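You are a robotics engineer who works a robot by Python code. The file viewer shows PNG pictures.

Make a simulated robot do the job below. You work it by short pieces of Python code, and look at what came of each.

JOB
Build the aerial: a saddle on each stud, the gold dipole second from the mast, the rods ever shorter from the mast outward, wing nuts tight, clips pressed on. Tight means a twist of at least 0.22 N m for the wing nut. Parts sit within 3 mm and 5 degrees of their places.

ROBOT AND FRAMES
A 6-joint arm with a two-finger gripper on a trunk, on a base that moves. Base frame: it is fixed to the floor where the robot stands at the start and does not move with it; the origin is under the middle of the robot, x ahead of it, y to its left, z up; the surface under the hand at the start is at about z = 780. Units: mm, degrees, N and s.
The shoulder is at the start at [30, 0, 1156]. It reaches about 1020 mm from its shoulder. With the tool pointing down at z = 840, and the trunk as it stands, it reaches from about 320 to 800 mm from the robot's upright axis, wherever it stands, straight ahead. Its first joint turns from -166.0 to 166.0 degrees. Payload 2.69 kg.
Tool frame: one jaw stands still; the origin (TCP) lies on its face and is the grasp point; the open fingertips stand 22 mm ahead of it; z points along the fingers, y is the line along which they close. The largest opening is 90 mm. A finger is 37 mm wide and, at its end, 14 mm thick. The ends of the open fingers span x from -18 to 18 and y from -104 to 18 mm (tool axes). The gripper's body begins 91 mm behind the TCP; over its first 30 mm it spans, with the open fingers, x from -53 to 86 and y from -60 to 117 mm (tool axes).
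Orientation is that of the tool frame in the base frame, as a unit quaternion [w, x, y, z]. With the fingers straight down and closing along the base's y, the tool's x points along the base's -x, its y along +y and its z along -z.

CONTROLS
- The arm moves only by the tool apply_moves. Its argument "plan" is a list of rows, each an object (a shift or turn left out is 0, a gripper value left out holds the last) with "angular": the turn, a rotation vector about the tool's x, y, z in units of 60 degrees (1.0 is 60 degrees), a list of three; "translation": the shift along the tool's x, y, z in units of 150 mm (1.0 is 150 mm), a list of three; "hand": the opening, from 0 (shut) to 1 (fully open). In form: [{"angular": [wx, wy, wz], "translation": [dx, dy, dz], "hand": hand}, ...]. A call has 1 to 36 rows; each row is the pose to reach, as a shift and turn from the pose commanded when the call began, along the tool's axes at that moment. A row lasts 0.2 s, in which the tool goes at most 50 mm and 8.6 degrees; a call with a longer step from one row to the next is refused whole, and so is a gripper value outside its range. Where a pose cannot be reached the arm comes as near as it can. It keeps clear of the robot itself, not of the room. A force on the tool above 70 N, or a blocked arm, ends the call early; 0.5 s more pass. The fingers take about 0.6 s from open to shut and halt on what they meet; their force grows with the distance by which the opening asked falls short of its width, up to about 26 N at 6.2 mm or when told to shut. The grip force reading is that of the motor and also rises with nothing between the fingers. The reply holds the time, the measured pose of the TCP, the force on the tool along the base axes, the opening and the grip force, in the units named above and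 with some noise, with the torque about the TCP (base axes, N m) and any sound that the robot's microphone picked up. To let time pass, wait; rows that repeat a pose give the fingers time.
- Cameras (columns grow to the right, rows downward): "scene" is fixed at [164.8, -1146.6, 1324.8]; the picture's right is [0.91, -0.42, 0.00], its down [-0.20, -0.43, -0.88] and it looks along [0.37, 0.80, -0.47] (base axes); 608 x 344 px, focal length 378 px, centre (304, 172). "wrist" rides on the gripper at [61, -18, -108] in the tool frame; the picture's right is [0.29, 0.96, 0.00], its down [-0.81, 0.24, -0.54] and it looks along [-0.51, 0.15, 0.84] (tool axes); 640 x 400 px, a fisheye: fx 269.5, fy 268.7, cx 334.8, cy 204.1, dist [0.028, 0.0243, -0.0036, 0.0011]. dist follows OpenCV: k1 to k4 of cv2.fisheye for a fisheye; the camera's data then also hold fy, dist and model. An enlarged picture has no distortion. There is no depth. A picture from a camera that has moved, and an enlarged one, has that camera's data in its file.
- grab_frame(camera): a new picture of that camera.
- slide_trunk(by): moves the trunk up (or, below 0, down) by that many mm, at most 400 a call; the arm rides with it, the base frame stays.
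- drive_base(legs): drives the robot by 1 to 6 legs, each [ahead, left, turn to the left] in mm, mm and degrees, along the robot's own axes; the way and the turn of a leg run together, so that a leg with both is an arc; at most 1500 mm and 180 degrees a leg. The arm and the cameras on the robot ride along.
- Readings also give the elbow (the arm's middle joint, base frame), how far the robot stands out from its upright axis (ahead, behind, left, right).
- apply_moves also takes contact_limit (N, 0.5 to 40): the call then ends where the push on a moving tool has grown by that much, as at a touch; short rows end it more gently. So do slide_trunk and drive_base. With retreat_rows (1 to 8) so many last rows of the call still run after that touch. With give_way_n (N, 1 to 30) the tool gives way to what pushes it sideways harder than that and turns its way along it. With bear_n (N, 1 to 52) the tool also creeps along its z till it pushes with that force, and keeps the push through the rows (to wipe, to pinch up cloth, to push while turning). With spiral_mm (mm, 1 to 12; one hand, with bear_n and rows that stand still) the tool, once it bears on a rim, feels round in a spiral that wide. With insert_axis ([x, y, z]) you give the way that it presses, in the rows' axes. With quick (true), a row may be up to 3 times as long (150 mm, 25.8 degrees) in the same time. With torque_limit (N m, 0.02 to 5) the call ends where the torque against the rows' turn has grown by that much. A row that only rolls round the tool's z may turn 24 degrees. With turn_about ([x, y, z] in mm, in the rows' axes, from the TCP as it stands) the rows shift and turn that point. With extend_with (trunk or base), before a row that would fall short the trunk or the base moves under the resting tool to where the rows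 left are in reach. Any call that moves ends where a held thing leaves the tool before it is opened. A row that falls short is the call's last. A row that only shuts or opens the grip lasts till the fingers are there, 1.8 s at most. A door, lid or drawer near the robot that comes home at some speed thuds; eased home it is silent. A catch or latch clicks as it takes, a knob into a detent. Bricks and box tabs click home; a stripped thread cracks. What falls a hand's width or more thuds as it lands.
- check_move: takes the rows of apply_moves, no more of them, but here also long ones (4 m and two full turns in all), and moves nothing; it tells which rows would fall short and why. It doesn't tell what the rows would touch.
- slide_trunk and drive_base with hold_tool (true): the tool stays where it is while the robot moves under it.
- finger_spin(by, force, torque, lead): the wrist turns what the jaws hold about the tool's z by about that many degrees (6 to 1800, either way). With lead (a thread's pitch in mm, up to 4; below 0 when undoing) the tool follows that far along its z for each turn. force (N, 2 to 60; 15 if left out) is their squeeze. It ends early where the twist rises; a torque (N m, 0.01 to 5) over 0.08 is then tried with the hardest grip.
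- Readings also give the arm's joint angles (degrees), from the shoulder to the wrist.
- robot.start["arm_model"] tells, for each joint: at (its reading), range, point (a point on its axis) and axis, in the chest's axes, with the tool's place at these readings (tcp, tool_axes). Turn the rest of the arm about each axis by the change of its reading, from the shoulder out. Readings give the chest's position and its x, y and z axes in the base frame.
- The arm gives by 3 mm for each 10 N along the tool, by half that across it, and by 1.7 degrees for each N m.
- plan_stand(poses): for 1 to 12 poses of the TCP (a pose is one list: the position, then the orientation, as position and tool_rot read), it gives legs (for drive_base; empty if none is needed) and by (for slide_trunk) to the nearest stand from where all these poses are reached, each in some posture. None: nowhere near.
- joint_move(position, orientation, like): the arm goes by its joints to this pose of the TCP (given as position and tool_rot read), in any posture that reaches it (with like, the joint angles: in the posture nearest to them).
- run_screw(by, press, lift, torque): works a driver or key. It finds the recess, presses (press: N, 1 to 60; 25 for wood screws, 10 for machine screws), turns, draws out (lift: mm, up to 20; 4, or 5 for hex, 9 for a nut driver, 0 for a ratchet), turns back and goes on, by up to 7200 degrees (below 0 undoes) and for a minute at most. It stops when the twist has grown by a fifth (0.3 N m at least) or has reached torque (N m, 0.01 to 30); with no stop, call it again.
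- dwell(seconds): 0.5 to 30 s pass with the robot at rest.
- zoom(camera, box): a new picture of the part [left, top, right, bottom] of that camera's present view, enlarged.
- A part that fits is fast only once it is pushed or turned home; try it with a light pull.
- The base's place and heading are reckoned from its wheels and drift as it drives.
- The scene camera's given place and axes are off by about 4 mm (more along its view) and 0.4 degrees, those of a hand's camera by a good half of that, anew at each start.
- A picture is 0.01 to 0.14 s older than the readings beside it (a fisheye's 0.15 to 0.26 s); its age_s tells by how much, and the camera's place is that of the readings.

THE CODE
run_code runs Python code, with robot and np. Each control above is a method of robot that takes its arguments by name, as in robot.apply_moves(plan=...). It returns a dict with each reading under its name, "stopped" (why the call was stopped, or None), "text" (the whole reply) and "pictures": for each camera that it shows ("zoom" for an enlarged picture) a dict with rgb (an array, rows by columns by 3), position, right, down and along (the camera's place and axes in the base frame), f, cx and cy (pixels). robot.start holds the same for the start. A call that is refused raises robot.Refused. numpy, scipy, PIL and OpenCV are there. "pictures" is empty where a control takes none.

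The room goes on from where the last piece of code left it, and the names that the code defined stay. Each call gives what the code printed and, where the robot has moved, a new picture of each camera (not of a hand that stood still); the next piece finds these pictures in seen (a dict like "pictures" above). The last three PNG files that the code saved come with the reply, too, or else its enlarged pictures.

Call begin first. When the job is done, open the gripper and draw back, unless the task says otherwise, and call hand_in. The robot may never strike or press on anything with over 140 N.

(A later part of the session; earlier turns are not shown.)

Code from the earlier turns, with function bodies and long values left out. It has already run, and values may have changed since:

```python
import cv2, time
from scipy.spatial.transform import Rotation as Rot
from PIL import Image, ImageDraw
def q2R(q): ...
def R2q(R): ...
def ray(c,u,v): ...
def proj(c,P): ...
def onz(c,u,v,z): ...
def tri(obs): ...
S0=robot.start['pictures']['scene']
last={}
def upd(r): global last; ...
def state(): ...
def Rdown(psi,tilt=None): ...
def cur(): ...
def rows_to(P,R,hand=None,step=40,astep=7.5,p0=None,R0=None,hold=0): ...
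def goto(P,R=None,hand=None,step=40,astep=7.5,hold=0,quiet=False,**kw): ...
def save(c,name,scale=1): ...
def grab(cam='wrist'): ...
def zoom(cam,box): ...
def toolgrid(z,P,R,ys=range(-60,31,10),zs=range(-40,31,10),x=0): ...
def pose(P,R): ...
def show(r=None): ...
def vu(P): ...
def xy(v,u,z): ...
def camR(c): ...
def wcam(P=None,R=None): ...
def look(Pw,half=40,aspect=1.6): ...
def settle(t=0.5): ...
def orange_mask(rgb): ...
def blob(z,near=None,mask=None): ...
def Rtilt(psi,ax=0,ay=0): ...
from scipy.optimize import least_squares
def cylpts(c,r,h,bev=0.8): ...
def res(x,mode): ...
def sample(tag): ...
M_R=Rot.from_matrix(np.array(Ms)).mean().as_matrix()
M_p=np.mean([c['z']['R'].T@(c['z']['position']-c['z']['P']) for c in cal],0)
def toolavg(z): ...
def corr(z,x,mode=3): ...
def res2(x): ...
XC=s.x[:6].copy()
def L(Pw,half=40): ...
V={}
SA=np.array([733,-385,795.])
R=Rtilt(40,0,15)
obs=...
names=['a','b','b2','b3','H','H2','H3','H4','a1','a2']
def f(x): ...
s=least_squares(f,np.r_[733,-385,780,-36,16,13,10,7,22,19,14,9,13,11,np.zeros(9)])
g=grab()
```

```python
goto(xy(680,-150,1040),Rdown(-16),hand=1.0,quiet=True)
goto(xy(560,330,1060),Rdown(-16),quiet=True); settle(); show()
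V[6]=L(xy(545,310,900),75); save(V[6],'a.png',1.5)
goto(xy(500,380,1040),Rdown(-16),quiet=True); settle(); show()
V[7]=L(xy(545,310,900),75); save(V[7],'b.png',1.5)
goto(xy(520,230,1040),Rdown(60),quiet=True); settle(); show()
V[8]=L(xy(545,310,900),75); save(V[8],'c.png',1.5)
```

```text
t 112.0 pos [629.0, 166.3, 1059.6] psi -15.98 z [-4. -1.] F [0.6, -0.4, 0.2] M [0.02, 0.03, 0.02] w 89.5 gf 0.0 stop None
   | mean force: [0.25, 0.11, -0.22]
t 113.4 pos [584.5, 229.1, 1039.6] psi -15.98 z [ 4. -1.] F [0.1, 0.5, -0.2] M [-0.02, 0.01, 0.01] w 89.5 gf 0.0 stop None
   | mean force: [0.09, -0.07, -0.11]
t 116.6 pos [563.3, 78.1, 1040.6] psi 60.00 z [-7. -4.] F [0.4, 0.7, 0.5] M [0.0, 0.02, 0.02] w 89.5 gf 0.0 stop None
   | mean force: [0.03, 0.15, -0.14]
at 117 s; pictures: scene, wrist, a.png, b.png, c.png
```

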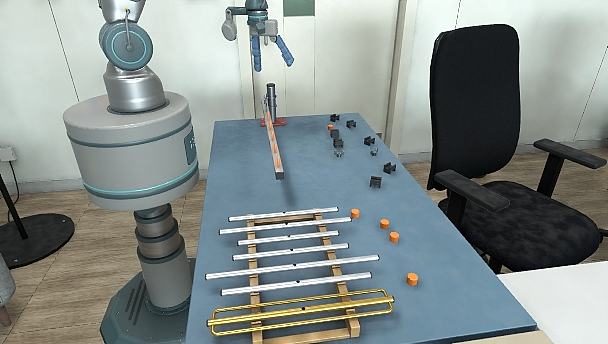

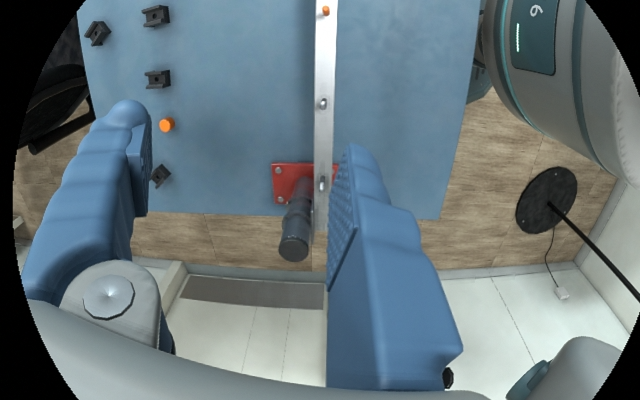

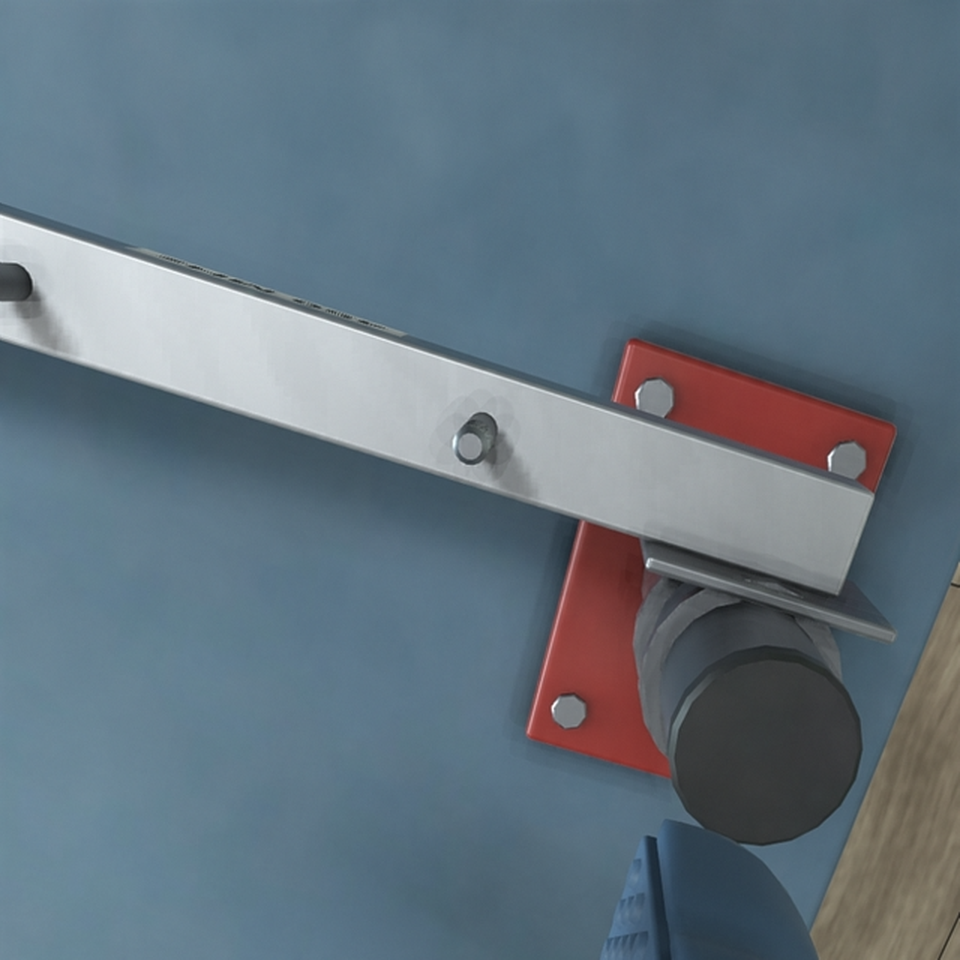

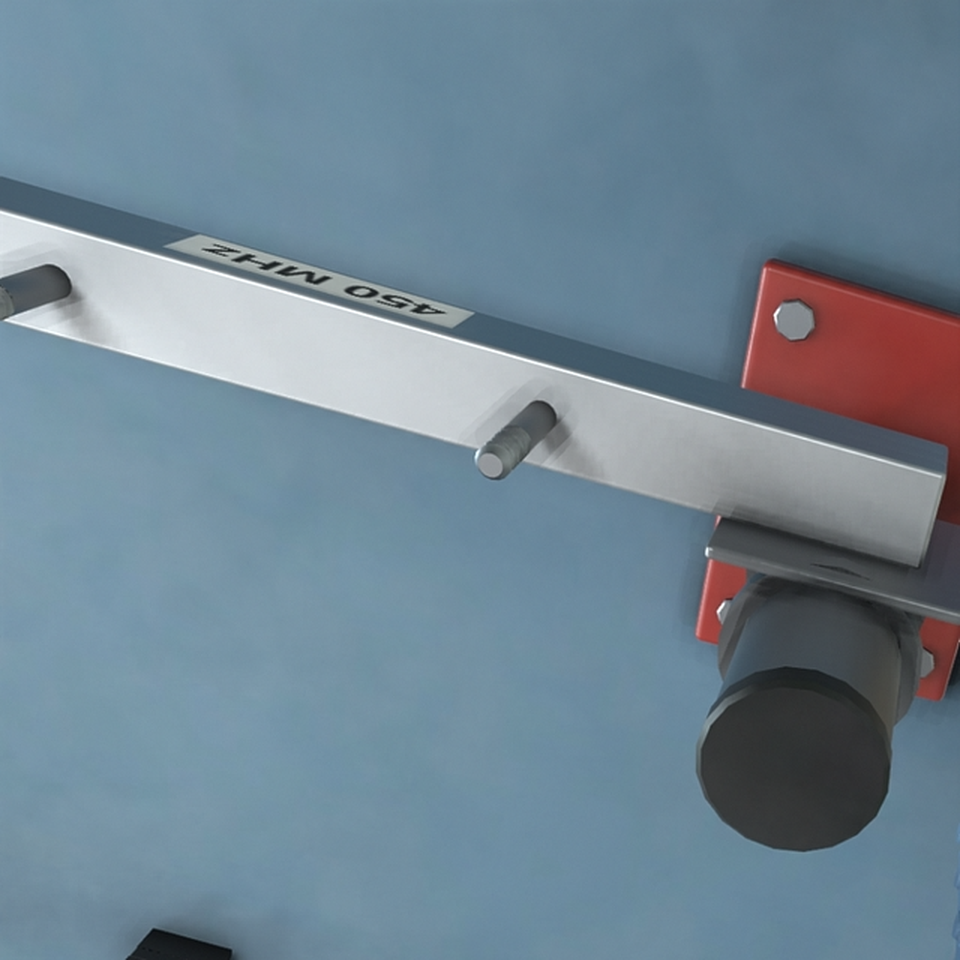

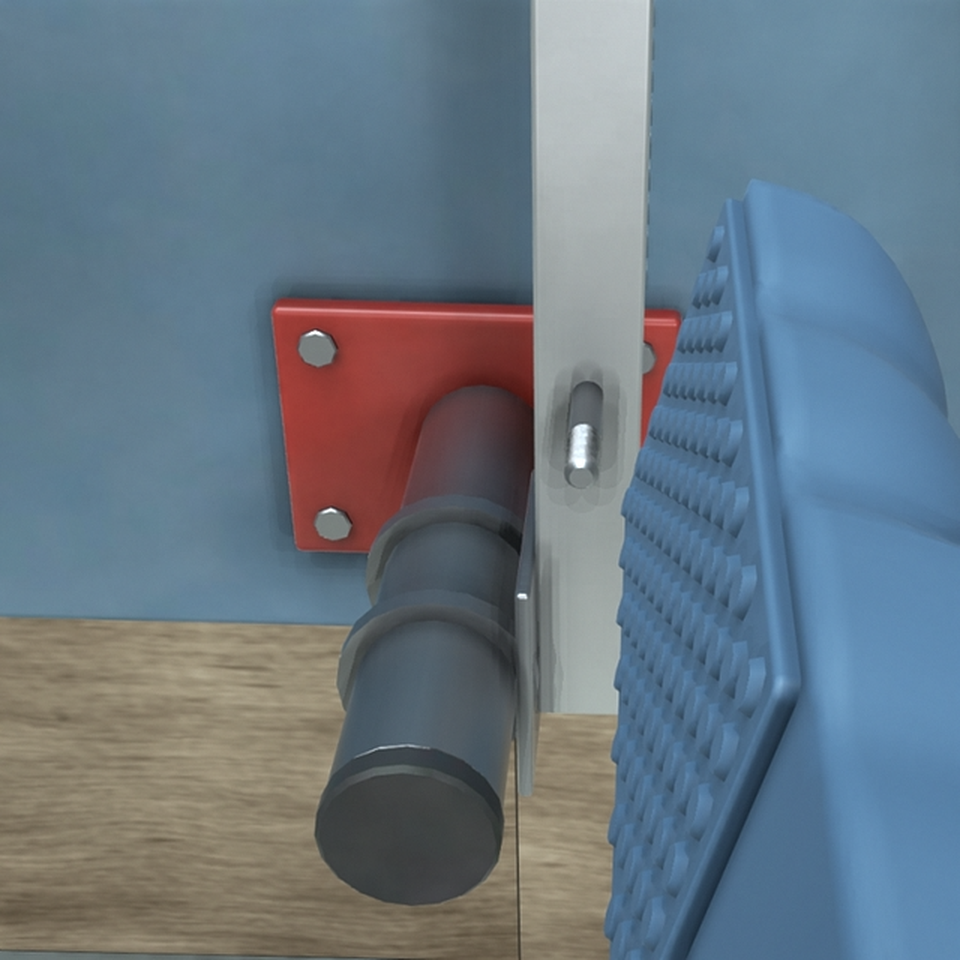

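```python
def T(*o):
    P,rr=tri([(V[k],u/1.5,v/1.5) for k,u,v in o]); return vu(P),rr
print('tip1',*T((6,470,447),(7,490,464),(8,581,477)))
print('base1',*T((6,481,428),(7,540,415),(8,586,395)))
print('base2',*T((6,15,282),(7,53,281)))
print('plate',*T((6,650,564),(7,709,551),(8,522,596)))
print('mast',*T((6,767,751),(7,794,768),(8,409,838)))
print('boom end far',*T((6,838,595),(7,919,566),(8,541,712)))
print('boom end near',*T((6,873,493),(7,944,474)))
print('foot bolt',*T((6,568,712),(8,317,349)))
zt=T((6,767,751),(7,794,768),(8,409,838))[0][2]
print('mast dia',np.linalg.norm(onz(V[8],317/1.5,832/1.5,zt)-onz(V[8],502/1.5,835/1.5,zt)))
for i,(u,v) in enumerate([(265.4,90.6+0),(269.6,96),(271,101)]): pass
```

```text
tip1 [531.1  301.58 912.45] [0.39 0.22 0.3 ]
base1 [531.1  301.55 881.28] [0.51 0.11 0.48]
base2 [531.45 216.33 882.59] [0.06 0.06]
plate [542.57 337.98 895.29] [0.36 0.22 0.18]
mast [559.71 362.71 936.64] [0.63 0.27 0.41]
boom end far [539.63 377.12 880.94] [0.42 0.25 0.21]
boom end near [520.06 376.59 882.73] [0.1 0.1]
foot bolt [600.53 337.8  789.17] [0.19 0.19]
mast dia 32.719698166445234
at 117 s; pictures: none, as the robot has not moved
```

```python
s=least_squares(lambda x:np.r_[f(x),(x[2]-780.6)*20],s.x); print(s.x[:4],dict(zip(names,s.x[4:14].round(2))),s.x[14:],np.sqrt(np.mean(s.fun**2)))
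from scipy.spatial import ConvexHull
from scipy.ndimage import map_coordinates
class Piece:
    def __init__(s,verts,draw=True,sharp=25):
        s.v=np.array(verts,float); h=ConvexHull(s.v); s.eq=h.equations; s.draw=draw; E=[]
        for i,(simp,nb) in enumerate(zip(h.simplices,h.neighbors)):
            for k,j in enumerate(nb):
                if j>i:
                    cs=s.eq[i,:3]@s.eq[j,:3]
                    if cs<0.9999:
                        e=[simp[m] for m in range(3) if m!=k]; E.append((e[0],e[1],i,j,cs<np.cos(np.radians(sharp))))
        s.E=E; s.ueq=np.unique(s.eq.round(5),axis=0)
    def hit(s,o,Pts,eps=0.05):
        D=Pts-o; n=s.ueq[:,:3]; d=s.ueq[:,3]+eps
        num=-(n@o+d); den=D@n.T
        with np.errstate(divide='ignore',invalid='ignore'): t=num/den
        t0=np.where(den<0,t,-np.inf).max(1); t1=np.where(den>0,t,np.inf).min(1)
        return (np.maximum(t0,0)<np.minimum(t1,1))
def box(x0,x1,y0,y1,z0,z1,**k): return Piece([(x,y,z) for x in(x0,x1) for y in(y0,y1) for z in(z0,z1)],**k)
def lathe(prof,n=24,axis=2,**k):
    t=np.linspace(0,2*np.pi,n,endpoint=False); v=np.array([(r*np.cos(a),r*np.sin(a),z) for r,z in prof for a in t])
    if axis==0: v=v[:,[2,0,1]]
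    return Piece(v,**k)
def samples(model,o,sp=1.0):
    Ps=[];Ts=[]
    for pc in model:
        if not isinstance(pc,Piece):
            Ps.append(pc[0]);Ts.append(pc[1]);continue
        if not pc.draw: continue
        fr=pc.eq[:,:3]@o+pc.eq[:,3]>0
        for a,b,i,j,sh in pc.E:
            if (fr[i]!=fr[j]) or (sh and fr[i]):
                d=pc.v[b]-pc.v[a]; Ln=np.linalg.norm(d); n=max(1,int(Ln/sp))
                Ps.append(pc.v[a]+np.outer((np.arange(n)+.5)/n,d)); Ts.append(np.tile(d/Ln,(n,1)))
    Ps=np.vstack(Ps);Ts=np.vstack(Ts); ok=np.ones(len(Ps),bool)
    for pc in model:
        if isinstance(pc,Piece): ok&=~pc.hit(o,Ps)
    return Ps[ok],Ts[ok]
def ring(r,z,n=24,c=(0,0)):
    t=np.linspace(0,2*np.pi,n,endpoint=False)
    return (np.stack([c[0]+r*np.cos(t),c[1]+r*np.sin(t),z+0*t],1),np.stack([-np.sin(t),np.cos(t),0*t],1))
def prep(c,sig=1.2):
    key='_im%.1f'%sig
    if key not in c: c[key]=cv2.GaussianBlur(np.sqrt(c['rgb'].astype(np.float32)+4)*16,(0,0),sig)
    return c[key]
def edgedata(c,model,P,R,rng,occ=(),sp=1.0):
    o=R.T@(np.array(c['position'])-P); Ps,Ts=samples(model,o,sp); Pw=P+Ps@R.T; ok=np.ones(len(Ps),bool)
    for m,Po,Ro in occ:
        for pc in m:
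            if isinstance(pc,Piece): ok&=~pc.hit(Ro.T@(np.array(c['position'])-Po),(Pw-Po)@Ro,eps=-0.6)
    uv=proj(c,Pw); t=proj(c,Pw+0.1*Ts@R.T)-uv; t/=np.linalg.norm(t,axis=1)[:,None]+1e-9; n=np.stack([-t[:,1],t[:,0]],1)
    H,W=c['rgb'].shape[:2]; ok&=(uv[:,0]>rng+2)&(uv[:,0]<W-rng-2)&(uv[:,1]>rng+2)&(uv[:,1]<H-rng-2)
    Ps,uv,n,t=Ps[ok],uv[ok],n[ok],t[ok]
    im=prep(c); k=np.arange(-rng-1,rng+2); prof=0
    for sft in(-2,0,2):
        X=uv[:,None,:]+k[None,:,None]*n[:,None,:]+sft*t[:,None,:]-0.5
        prof=prof+np.stack([map_coordinates(im[...,ch],[X[...,1],X[...,0]],order=1,mode='nearest') for ch in range(3)],-1)/3
    g=np.linalg.norm(prof[:,2:]-prof[:,:-2],axis=2)/2
    return Ps,uv,n,g,k[1:-1]
def fitpose(c,model,P,R,dof=(1,1,0,0,0,1),rngs=(20,12,8,5,3,3),occ=(),sig=None,sp=1.0,gmin=1.5):
    # dof in the frame of the camera dict; rotations about P
    P=np.array(P,float);P0=P.copy();R0=R.copy();x=np.zeros(6);idx=np.nonzero(dof)[0]
    def ap(x): return P0+x[:3],Rot.from_rotvec(np.radians(x[3:])).as_matrix()@R0
    for rng in rngs:
        P,R=ap(x); Ps,uv,n,g,k=edgedata(c,model,P,R,rng,occ,sp)
        sc=np.sqrt(g)*np.exp(-0.5*(k/(0.9*rng))**2); 
        pk=np.zeros_like(g,bool); pk[:,1:-1]=(g[:,1:-1]>=g[:,:-2])&(g[:,1:-1]>=g[:,2:]); sc=sc*pk
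        j=np.clip(sc.argmax(1),1,len(k)-2); ar=np.arange(len(j)); g0,g1,g2=g[ar,j-1],g[ar,j],g[ar,j+1]
        off=k[j]+np.clip(0.5*(g0-g2)/(g0-2*g1+g2-1e-6),-.5,.5); w=np.clip((g1-gmin)/4,0,1)*(sc.max(1)>0)
        tg=uv+n*off[:,None]; cs=max(rng/4,0.8)
        def rs(y,raw=False):
            xx=x.copy();xx[idx]=y;Pn,Rn=ap(xx); e=((proj(c,Pn+Ps@Rn.T)-tg)*n).sum(1)
            if raw: return e
            e=np.sign(e)*np.sqrt(np.log1p((e/cs)**2))*np.sqrt(w)
            return e if sig is None else np.r_[e,(xx/np.array(sig))[idx]]
        x[idx]=least_squares(rs,x[idx],x_scale=1.0,diff_step=None,max_nfev=20).x
    e=rs(x[idx],True); P,R=ap(x); inl=(np.abs(e)<1.5)&(w>0.2)
    return P,R,dict(n=len(e),inl=round(float(inl.mean()),2),x=x)
def score(c,model,P,R,occ=()):
    Ps,uv,n,g,k=edgedata(c,model,P,R,6,occ,2.0); return np.minimum(g.max(1),8).mean() if len(g) else 0
def overlay(c,items,occ=()):
    im=c['rgb'].copy(); im=(255*(im/255.)**0.75).astype(np.uint8)
    for m,P,R in items:
        Ps,uv,n,g,k=edgedata(c,m,np.array(P,float),R,1,[o for o in occ if o[0] is not m],1.0)
        for u,v in uv: cv2.circle(im,(int(u),int(v)),1,(0,255,0),-1)
    return im
def Rz(a): return Rot.from_euler('z',a,degrees=True).as_matrix()
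def yaw(R): return np.degrees(np.arctan2(R[1,0],R[0,0]))
d=dict(zip(names,s.x[4:14]))
def mksad(a,b,b2,b3,H,H2,H3,H4,a1,a2):
    m=[box(-a,a,-b,b,H4,H3)]
    for sg in(1,-1):
        m.append(Piece([(x,sg*y,z) for x in(-a,a) for y,z in[(b,H3),(b,H),(b2,H),(b3,H2),(b3,H3)]]))
        m.append(Piece([(sg*x,y,z) for y in(-b,b) for x,z in[(a,H4),(a,0),(a1,0),(a2,3),(a2,H4)]]))
    return m
SAD=mksad(**d)+[ring(3.75,d['H3'])]
ims=[]
for k in(1,2,3):
    P,R,inf=fitpose(V[k],SAD,s.x[:3]+[1,-1,0],Rz(-38)); print(P,yaw(R),inf)
    P,R,inf=fitpose(V[k],SAD,P,R,dof=(1,1,1,1,1,1),rngs=(6,4,3)); print('  6dof',P,yaw(R),inf)
    ims.append(overlay(V[k],[(SAD,P,R)])[50:550,70:570])
Image.fromarray(np.hstack(ims)).save('a.png')
```

```text
[ 731.2  -387.79  780.61  -40.6 ] {'a': np.float64(14.76), 'b': np.float64(12.21), 'b2': np.float64(8.57), 'b3': np.float64(6.52), 'H': np.float64(23.18), 'H2': np.float64(20.21), 'H3': np.float64(15.46), 'H4': np.float64(10.18), 'a1': np.float64(12.39), 'a2': np.float64(10.28)} [-1.39 -0.49  0.23  0.88  0.07  0.65  0.51  0.42 -0.16] 0.971221617914652
[ 730.22 -388.41  780.61] -41.509885888433296 {'n': 566, 'inl': 0.44, 'x': array([-1.98,  0.38,  0.  ,  0.  ,  0.  , -3.51])}
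  6dof [ 729.92 -387.94  781.93] -41.25696668585177 {'n': 566, 'inl': 0.47, 'x': array([-0.3 ,  0.47,  1.33,  0.35, -0.08,  0.25])}
[ 732.31 -387.78  780.61] -40.47402058475797 {'n': 568, 'inl': 0.74, 'x': array([ 0.11,  1.01,  0.  ,  0.  ,  0.  , -2.47])}
  6dof [ 731.76 -387.56  781.72] -40.54654940734747 {'n': 568, 'inl': 0.74, 'x': array([-0.55,  0.22,  1.11, -0.14, -0.17, -0.07])}
[ 731.71 -387.39  780.61] -40.80646884208423 {'n': 567, 'inl': 0.75, 'x': array([-0.5 ,  1.4 ,  0.  ,  0.  ,  0.  , -2.81])}
  6dof [ 731.64 -387.45  781.11] -40.7832804256229 {'n': 567, 'inl': 0.74, 'x': array([-0.06, -0.06,  0.51,  0.1 , -0.05,  0.02])}
at 117 s; pictures: a.png
```

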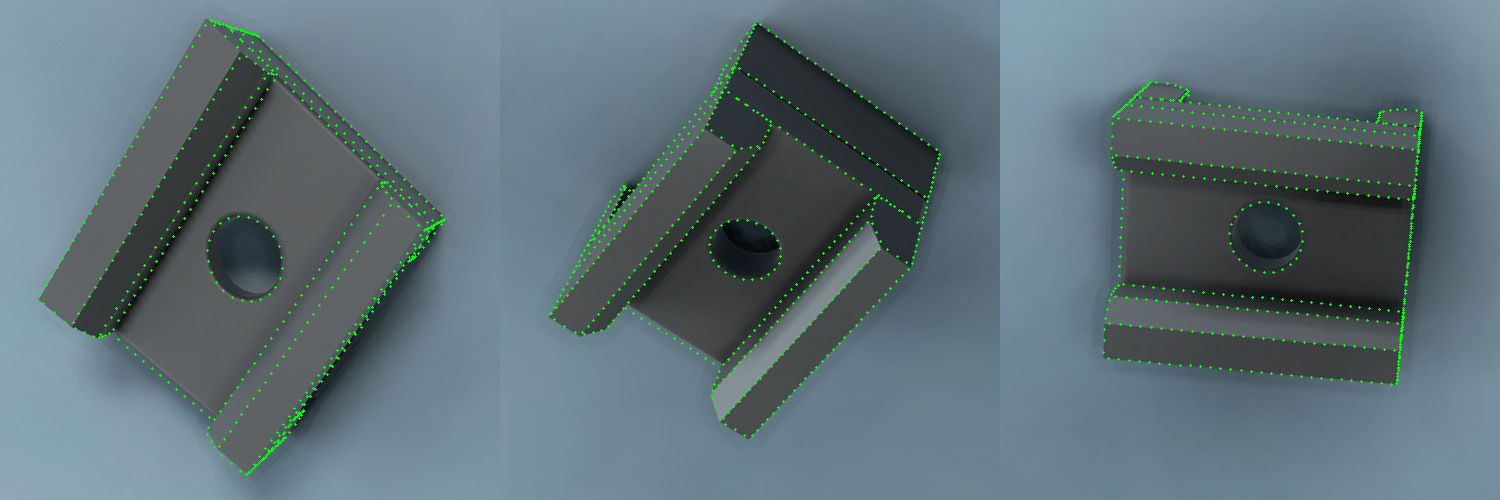

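```python
ZT=780.6
def intool(z):
    c=dict(z); A=M_R@Rot.from_rotvec(np.radians(XC[3:6])).as_matrix()
    c.update(position=M_p+M_R@XC[:3],right=A[:,0],down=A[:,1],along=A[:,2]); return c
def dark_mask(rgb):
    f=cv2.GaussianBlur(rgb.astype(np.float32),(0,0),2); return (f[...,2]-f[...,0])<0.22*f[...,2]+2
def find_saddle(c,guess,yaw0=None):
    if yaw0 is None:
        f=cv2.GaussianBlur(c['rgb'].astype(np.float32),(0,0),2); m=(f[...,2]<0.6*np.median(f[...,2]))|dark_mask(c['rgb'])
        b=blob(c,proj(c,np.array(guess)+[0,0,12])[0],mask=m); P0=onz(c,*b[0],ZT+13); P0[2]=ZT
        cands=sorted([(score(c,SAD,P0,Rz(a)),a) for a in range(0,180,6)],reverse=True)[:6]
    else: P0=np.array([guess[0],guess[1],ZT]); cands=[(0,yaw0)]
    best=None
    for _,a_ in cands:
        P,R,inf=fitpose(c,SAD,P0,Rz(a_),rngs=(24,16,10,6,4,3),sp=1.5)
        if best is None or inf['inl']>best[2]['inl']: best=(P,R,inf)
    return best
guess=dict(B=(822,-333),C=(884,-130),D=(776,-100),E=(805,-24),F=(905,29),G=(877,114))
sads={'A':(np.array([731.5,-387.8,ZT]),-40.7)}
ims=[]
goto(xy(700,230,1000),Rdown(0),quiet=True)
for n in 'GFEDCB':
    g=np.array([*guess[n],ZT]); R=Rdown(-16)
    goto(g+[0,0,110]-R@np.array([10,-35,0]),R,hand=1.0,quiet=True); settle()
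    if 'out of reach' in last['text']: print('short')
    c=L(g+[0,0,12],40); P,Rs,inf=find_saddle(c,g); sads[n]=(P,yaw(Rs)); print(n,P,yaw(Rs),inf['inl'])
    ims.append(cv2.resize(overlay(c,[(SAD,P,Rs)]),(400,400),interpolation=cv2.INTER_AREA))
Image.fromarray(np.vstack([np.hstack(ims[:3]),np.hstack(ims[3:])])).save('a.png')
```

```text
G [872.72 113.53 780.6 ] 22.49979694976064 0.75
F [898.66  28.25 780.6 ] 179.17128642216167 0.66
E [796.54 -27.28 780.6 ] 160.2699807259976 0.67
D [ 764.35 -109.31  780.6 ] 167.43304026330583 0.61
C [ 872.05 -137.63  780.6 ] 19.75661116271161 0.81
B [ 815.89 -334.91  780.6 ] 18.669072308111364 0.7
at 131 s; pictures: scene, wrist, a.png
```

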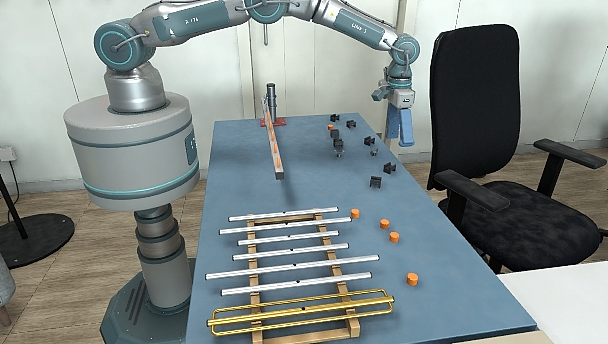

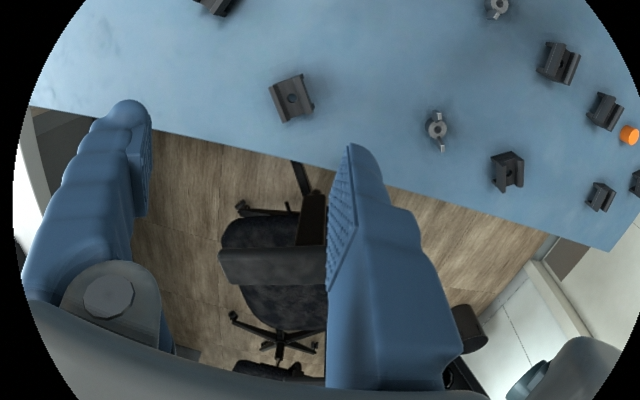

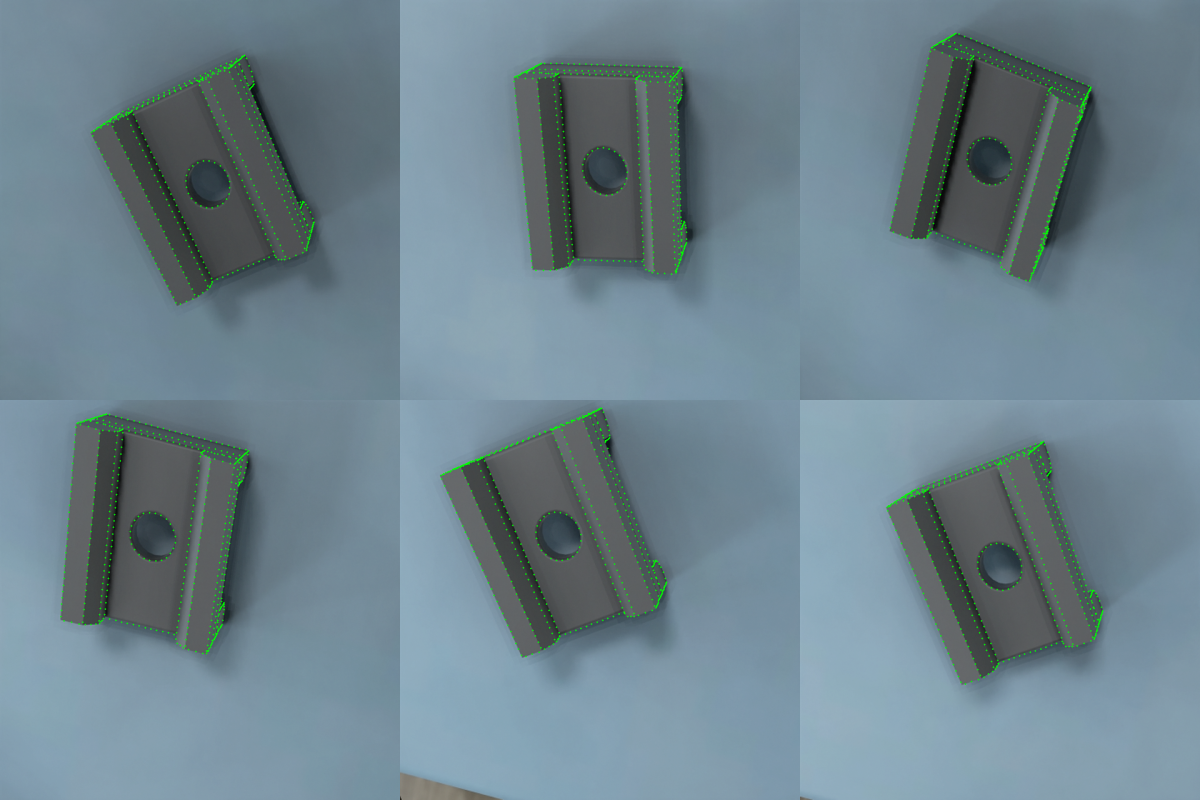

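```python
def rel(d=(0,0,0),w=(0,0,0),hand=None,step=40,astep=7.5,hold=0,quiet=True,**kw):
    d=np.array(d,float);w=np.array(w,float)
    n=int(max(1,np.ceil(np.linalg.norm(d)/step),np.ceil(np.linalg.norm(w)/astep))); rows=[]
    for i in list(range(1,n+1))+[n]*hold:
        row={'translation':list(map(float,d*i/n/150)),'angular':list(map(float,w*i/n/60))}
        if hand is not None: row['hand']=float(hand)
        rows.append(row)
    r=upd(robot.apply_moves(plan=rows,**kw))
    if not quiet or r['stopped'] or 'out of reach' in r['text']: show()
    return r
def wrap(a,per=360): return (a+per/2)%per-per/2
def psiof(R): return np.degrees(np.arctan2(-R[0,1],R[1,1]))
def align_to(c,Pt,Rt,dz=None,**kw):
    # relative move from the pose at which picture c was taken
    d=c['Rt'].T@(Pt-c['Pt']); w=np.degrees(Rot.from_matrix(c['Rt'].T@Rt).as_rotvec())
    return rel(d,w,**kw)
SA_=14.76
def sad_grasp(P,yw,h,gap=1.5):
    psi=wrap(yw+90-74.5,180)+74.5; R=Rdown(psi)
    return np.array([P[0],P[1],ZT+22+h])+R[:,1]*(SA_+gap),R
def sad_approach(n):
    P,yw=sads[n]; G,R=sad_grasp(P,yw,70)
    goto(G,R,hand=42/90,quiet=True)
    G,R=sad_grasp(P,yw,32); goto(G,R,quiet=True); settle()
    c=L(P+[0,0,12],48); P,Rs,inf=find_saddle(c,P,yw); yw=yaw(Rs); sads[n]=(P,yw); print('seen',P,round(yw,2),inf['inl'])
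    assert inf['inl']>0.4
    G,R=sad_grasp(P,yw,10); align_to(c,G,R,step=12); settle()
    c2=L(P+[0,0,12],55); P,Rs,inf=find_saddle(c2,P,yw); yw=yaw(Rs); print('seen',P,round(yw,2),inf['inl'],'in tool',c2['Rt'].T@(P-c2['Pt']),'dpsi',round(wrap(yw+90-psiof(c2['Rt']),180),2))
    return c,c2,P,yw
c,c2,P,yw=sad_approach('A'); show()
Image.fromarray(overlay(c2,[(SAD,P,Rz(yw))])).save('a.png')
p=proj(S0,P)[0]; save(zoom('scene',[p[0]-50,p[1]-35,p[0]+50,p[1]+21]),'b.png')
```

```text
seen [ 731.45 -386.81  780.6 ] -40.54 0.66
seen [ 731.57 -387.25  780.6 ] -40.61 0.57 in tool [  0.3  -16.64  31.59] dpsi -0.31
t 135.4 pos [718.0, -376.0, 811.9] psi 49.69 z [ 5. -2.] F [-1.2, 0.5, -0.6] M [0.0, 0.02, 0.01] w 41.8 gf 0.1 stop None
   | mean force: [-0.27, 0.0, 0.1]
at 135 s; pictures: scene, wrist, a.png, b.png
```

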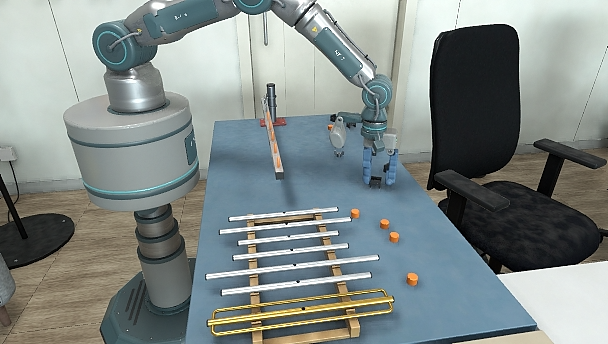

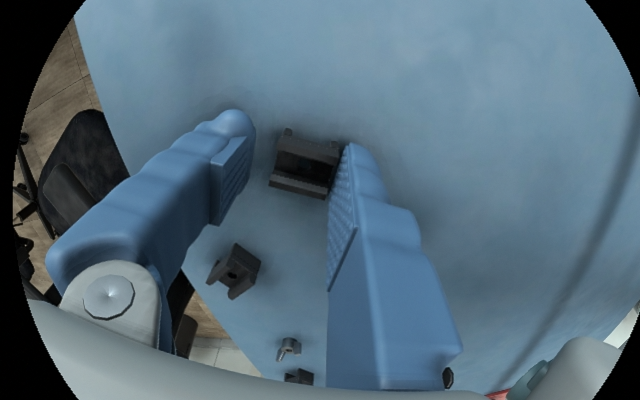

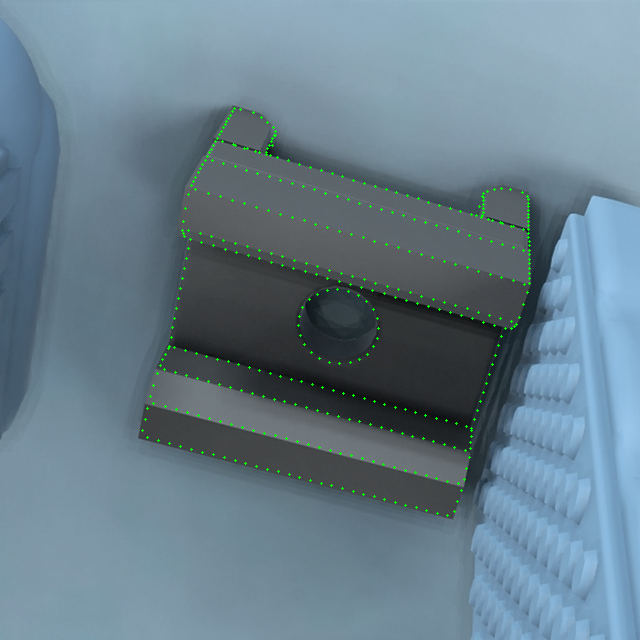

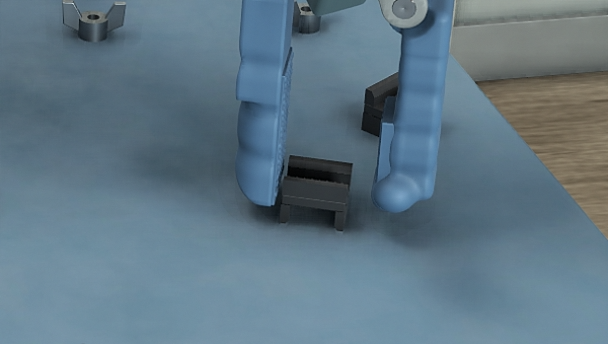

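```python
def touch(dmax,lim=3,step=1.0,d=(0,0,1)):
    n=int(np.ceil(dmax/step)); d=np.array(d,float)
    r=upd(robot.apply_moves(plan=[{'translation':list(map(float,d*dmax*i/n/150))} for i in range(1,n+1)],contact_limit=lim)); return r
def close_to(w0,w1,final=0.0,n=4):
    rows=[{'hand':float((w0+(w1-w0)*(i+1)/n)/90)} for i in range(n)]+[{'hand':final/90}]*2
    return upd(robot.apply_moves(plan=rows))
def LT(pt,half):
    P,R=cur(); return L(P+R@np.array(pt,float),half)
R_ST=np.array([[0,1,0],[1,0,0],[0,0,-1.]])  # saddle axes in the tool frame
def sad_inhand(z0=23):
    c=LT([0,-15,10],58); ct=intool(c)
    P,R,inf=fitpose(ct,SAD,[0,-SA_,z0],R_ST,dof=(1,1,1,0,0,1),rngs=(16,10,6),sig=(3,2,2,3,3,3))
    P,R,inf=fitpose(ct,SAD,P,R,dof=(1,1,1,1,1,1),rngs=(8,6,4,3,3))
    w=np.degrees(Rot.from_matrix(R@R_ST.T).as_rotvec()); print('in hand',P,'rot',w,'inl',inf['inl'])
    return P,R,overlay(ct,[(SAD,P,R)])
r=touch(13); print(r['position'],r['stopped'] is not None)
rel([0,0,-1.5]); close_to(42,26); show()
rel([0,0,-30],step=10); settle(); show()
Ph,Rh,im=sad_inhand(); Image.fromarray(im).save('a.png')
p=proj(S0,cur()[0])[0]; save(zoom('scene',[p[0]-50,p[1]-30,p[0]+50,p[1]+26]),'b.png')
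```

```text
[717.9, -374.6, 802.0] True
t 141.2 pos [718.6, -376.1, 803.4] psi 49.65 z [1. 3.] F [-0.8, -0.3, 1.7] M [-0.01, -0.03, -0.01] w 28.4 gf 25.1 stop None
   | mean force: [-0.12, -0.01, 0.44]
t 142.8 pos [717.2, -375.4, 833.6] psi 49.65 z [0. 4.] F [0.9, -0.1, 0.2] M [0.01, 0.01, -0.01] w 28.4 gf 25.9 stop None
   | mean force: [-0.14, -0.26, -0.28]
in hand [  0.79 -14.39  21.77] rot [-0.29  0.11 -0.05] inl 0.7
at 143 s; pictures: scene, wrist, a.png, b.png
```

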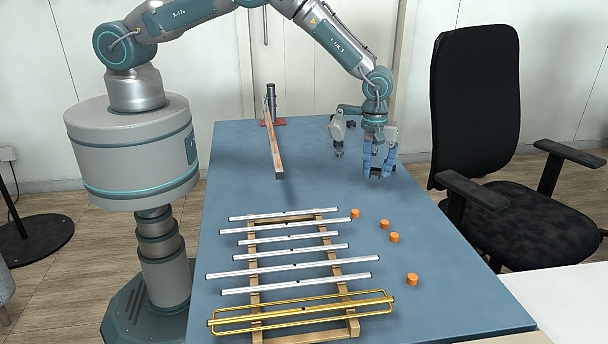

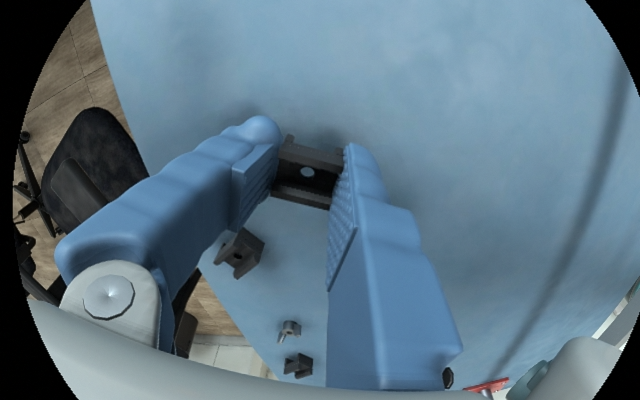

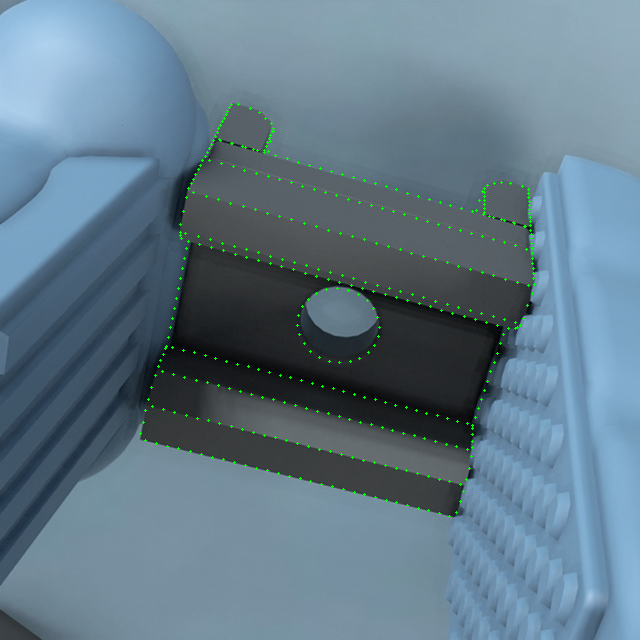

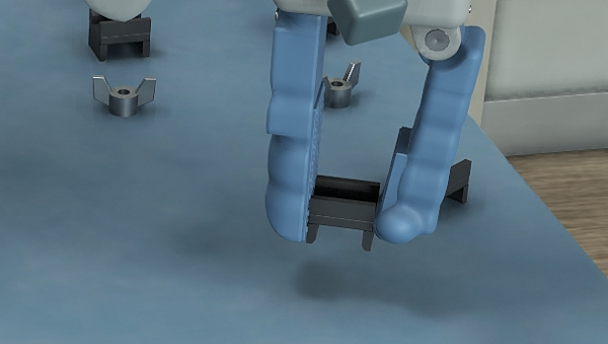

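```python
PSB=-15.44
studs={k+1:xy(531.1+3.2*k/6,301.6-85.05*k,912.4) for k in range(7)}
STUD=[lathe([(3,-30.5),(3,-2),(1.8,0)],n=20)]
BOOM=[box(-10,10,-25,25,-50.5,-30.5)]
def place_pose(S,Ph,Rh,h,psi=None):
    # tool pose that puts the held part's origin h above point S, with its z upright
    R=Rdown(PSB+90 if psi is None else psi); Rn=R@R_ST@Rh.T
    return S+[0,0,h]-Rn@Ph,Rn
G,R=place_pose(studs[7],Ph,Rh,25)
goto(cur()[0]+[0,0,140],quiet=True); goto(G+[0,0,20],R,quiet=True); goto(G,R,quiet=True); settle(); show()
c=L(studs[7]+[0,0,5],70)
P,Rs,inf=fitpose(c,STUD,studs[7],np.eye(3),dof=(1,1,0,0,0,0),occ=[(SAD,c['Pt']+c['Rt']@Ph,c['Rt']@Rh)],sp=0.5); print(vu(P),inf)
save(c,'a.png')
Image.fromarray(overlay(c,[(STUD,P,Rs),(BOOM,P,Rz(PSB))])).save('b.png')
```

```text
t 147.1 pos [443.5, -342.9, 957.1] psi 74.31 z [ 8. -4.] F [-0.1, 0.2, -0.7] M [0.01, 0.01, 0.0] w 28.4 gf 25.7 stop None
   | mean force: [0.0, 0.26, -0.11]
[ 535.86 -209.42  912.4 ] {'n': 135, 'inl': 0.9, 'x': array([ 1.31, -1.12,  0.  ,  0.  ,  0.  ,  0.  ])}
at 147 s; pictures: scene, wrist, a.png, b.png
```

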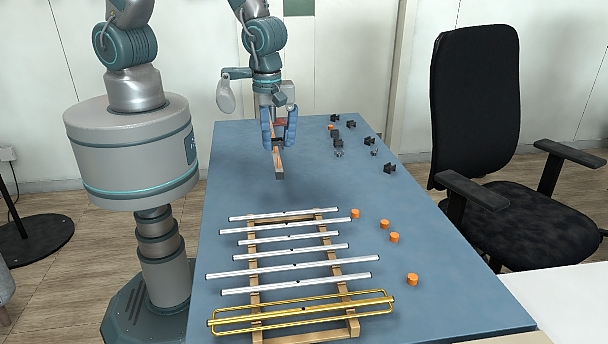

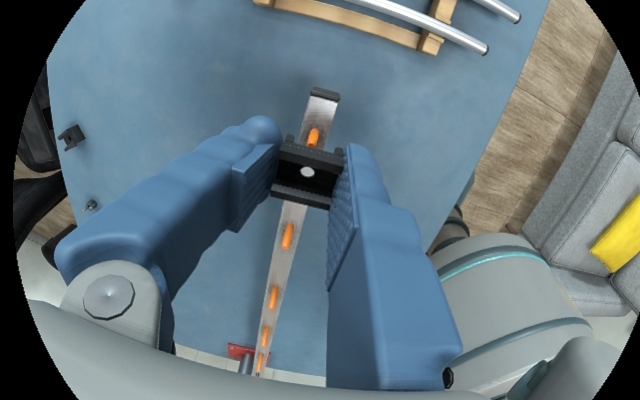

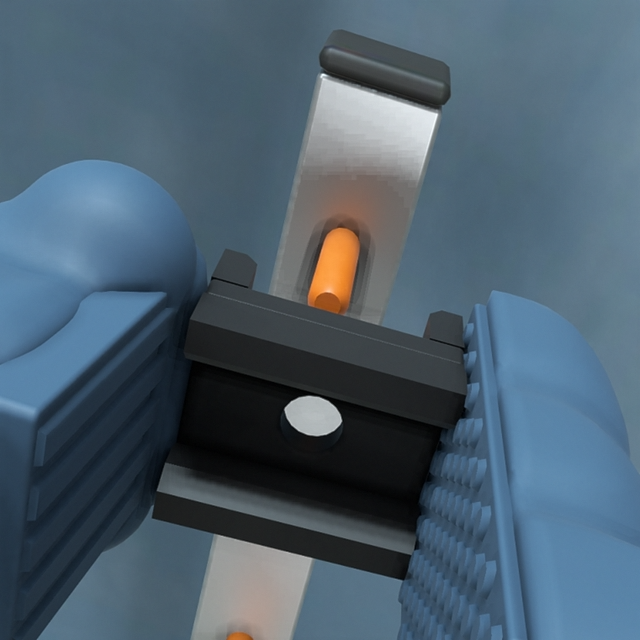

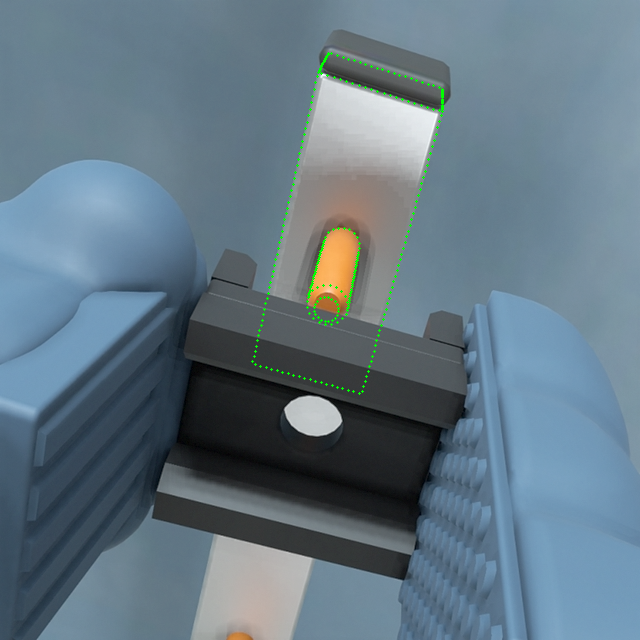

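```python
ZB=882.0
def mkstud(h): return [lathe([(3,0),(3,h-2),(1.8,h)],n=20)]
BOOM=[box(-10,10,-22,22,-20,0)]
occ=[(SAD,c['Pt']+c['Rt']@Ph,c['Rt']@Rh)]
for h in (28,28.5,29,29.5,30,30.5):
    P,Rs,inf=fitpose(c,mkstud(h),studs[7]*[1,1,0]+[0,0,ZB],np.eye(3),dof=(1,1,0,0,0,0),occ=occ,sp=0.5,rngs=(12,8,5,3)); print(h,vu(P),inf['inl'])
STUD=mkstud(29); studs={k:np.array([*v[:2],ZB]) for k,v in studs.items()}
yy=np.arange(-60,100,1.5); BOOME=[(np.array([(sx,y,-0.4) for sx in(-9.9,9.9) for y in yy if y>-22]),np.array([(0,1,0.) for sx in(-10,10) for y in yy if y>-22]))]
P,Rs,inf=fitpose(c,STUD,studs[7],np.eye(3),dof=(1,1,0,0,0,0),occ=occ,sp=0.5)
Pb,Rb,infb=fitpose(c,BOOME,P,Rz(PSB),dof=(1,0,0,0,0,1),occ=occ,rngs=(8,5,3)); print(vu(Pb),yaw(Rb),infb['inl'])
G,R=place_pose(P,Ph,Rh,29-6)   # plate's underside 4 mm over the tip
align_to(c,G+[0,0,10],R,step=10); settle(); show()
c2=L(P+[0,0,29],70); occ=[(SAD,c2['Pt']+c2['Rt']@Ph,c2['Rt']@Rh)]
Pb,Rb,infb=fitpose(c2,BOOME,P,Rz(PSB),dof=(1,0,0,0,0,1),occ=occ,rngs=(12,8,5,3)); print('boom',c2['Rt'].T@(Pb-c2['Pt'])-Ph,yaw(Rb)-psiof(c2['Rt'])+90,infb['inl'])
P2,Rs,inf=fitpose(c2,STUD,P,np.eye(3),dof=(1,1,0,0,0,0),occ=occ,sp=0.5,rngs=(12,8,5,3)); print('stud',c2['Rt'].T@(P2-c2['Pt'])-Ph,inf)
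Image.fromarray(overlay(c2,[(STUD,P2,Rs),(BOOME,Pb,Rb)],occ)).save('b.png')
p=proj(S0,cur()[0])[0]; save(zoom('scene',[p[0]-50,p[1]-20,p[0]+50,p[1]+36]),'a.png')
```

```text
28 [ 535.86 -209.4   882.  ] 0.94
28.5 [ 535.87 -209.5   882.  ] 0.94
29 [ 535.87 -209.67  882.  ] 0.93
29.5 [ 535.88 -209.86  882.  ] 0.88
30 [ 535.87 -209.46  882.  ] 0.89
30.5 [ 535.87 -209.45  882.  ] 0.9
[ 535.96 -209.64  882.  ] -15.412046475684324 0.71
t 149.3 pos [443.7, -344.1, 936.4] psi 74.47 z [12.  4.] F [-0.4, -0.3, -0.4] M [0.0, 0.01, -0.01] w 28.4 gf 25.5 stop None
   | mean force: [0.15, -0.05, -0.18]
boom [-0.79  1.05 32.61] 0.29844510409805025 0.96
stud [-1.3   1.3  32.61] {'n': 27, 'inl': 1.0, 'x': array([-0.47,  0.56,  0.  ,  0.  ,  0.  ,  0.  ])}
at 149 s; pictures: scene, wrist, b.png, a.png
```

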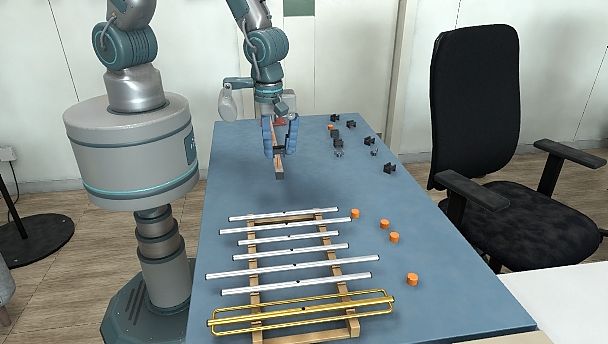

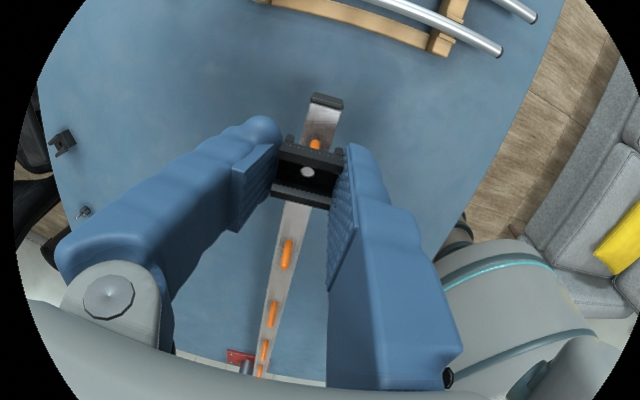

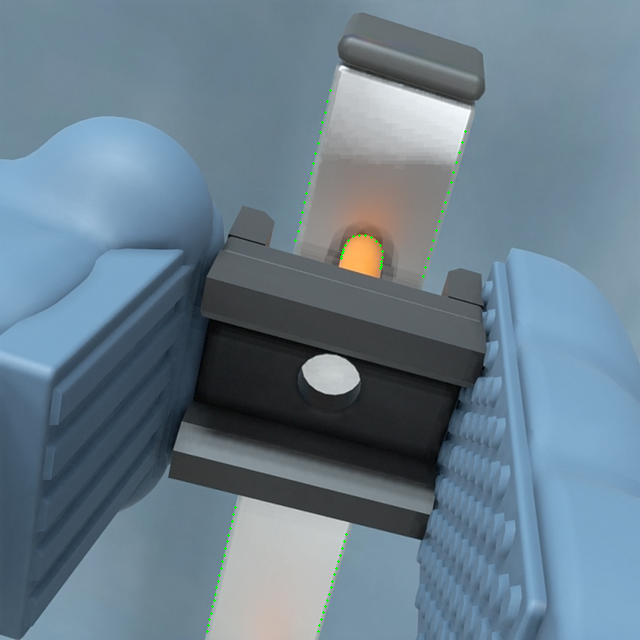

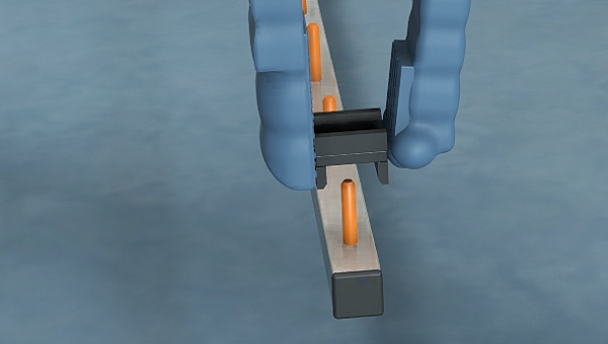

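```python
def see_stud(k,Ph,Rh,model=None,half=70,rngs=(16,10,6,4,3)):
    model=model or SAD
    c=L(studs[k]+[0,0,20],half); occ=[(model,c['Pt']+c['Rt']@Ph,c['Rt']@Rh)]
    P,Rs,inf=fitpose(c,STUD,studs[k],np.eye(3),dof=(1,1,0,0,0,0),occ=occ,sp=0.4,rngs=rngs)
    return c,P,inf,occ
studs[7]=P2
rel([-1.1,1.1,0]); settle()
c2,P2,inf,occ=see_stud(7,Ph,Rh); e=c2['Rt'].T@(P2+[0,0,29]-c2['Pt'])-Ph; print('tip',e,'base',c2['Rt'].T@(P2-c2['Pt'])-Ph,inf); show()
if np.hypot(*e[:2])<1.0:
    r=touch(30,lim=4,step=1.5,d=cur()[1].T@[0,0,-1]); show(); settle(); show()
    save(LT([0,-15,10],70),'b.png')
    p=proj(S0,cur()[0])[0]; save(zoom('scene',[p[0]-50,p[1]-20,p[0]+50,p[1]+36]),'a.png')
```

```text
tip [0.07 0.   3.39] base [ 0.3   0.28 32.39] {'n': 62, 'inl': 1.0, 'x': array([ 0.07, -0.03,  0.  ,  0.  ,  0.  ,  0.  ])}
t 150.4 pos [444.2, -341.6, 936.6] psi 74.47 z [12.  4.] F [-0.5, -0.1, 0.1] M [0.02, -0.02, 0.02] w 28.4 gf 25.8 stop None
   | mean force: [0.24, -0.1, -0.11]
t 153.1 pos [443.6, -344.5, 921.1] psi 74.56 z [11.  6.] F [-0.1, 0.6, 0.3] M [0.0, -0.02, 0.02] w 28.4 gf 25.0 stop stopped in row 11: the force on the tool changed by as much as was asked; the commanded pose now lies on the row's line, as far along as the tool got
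   | stopped in row 11: the force on the tool changed by as much as was asked; the commanded pose now lies on the row's line, as far along as the tool got
t 153.6 pos [443.2, -344.1, 921.2] psi 74.47 z [12.  4.] F [1.0, -0.3, 0.5] M [0.0, -0.03, 0.02] w 28.4 gf 25.6 stop None
   | mean force: [0.02, 0.69, 0.24]
at 154 s; pictures: scene, wrist, b.png, a.png
```

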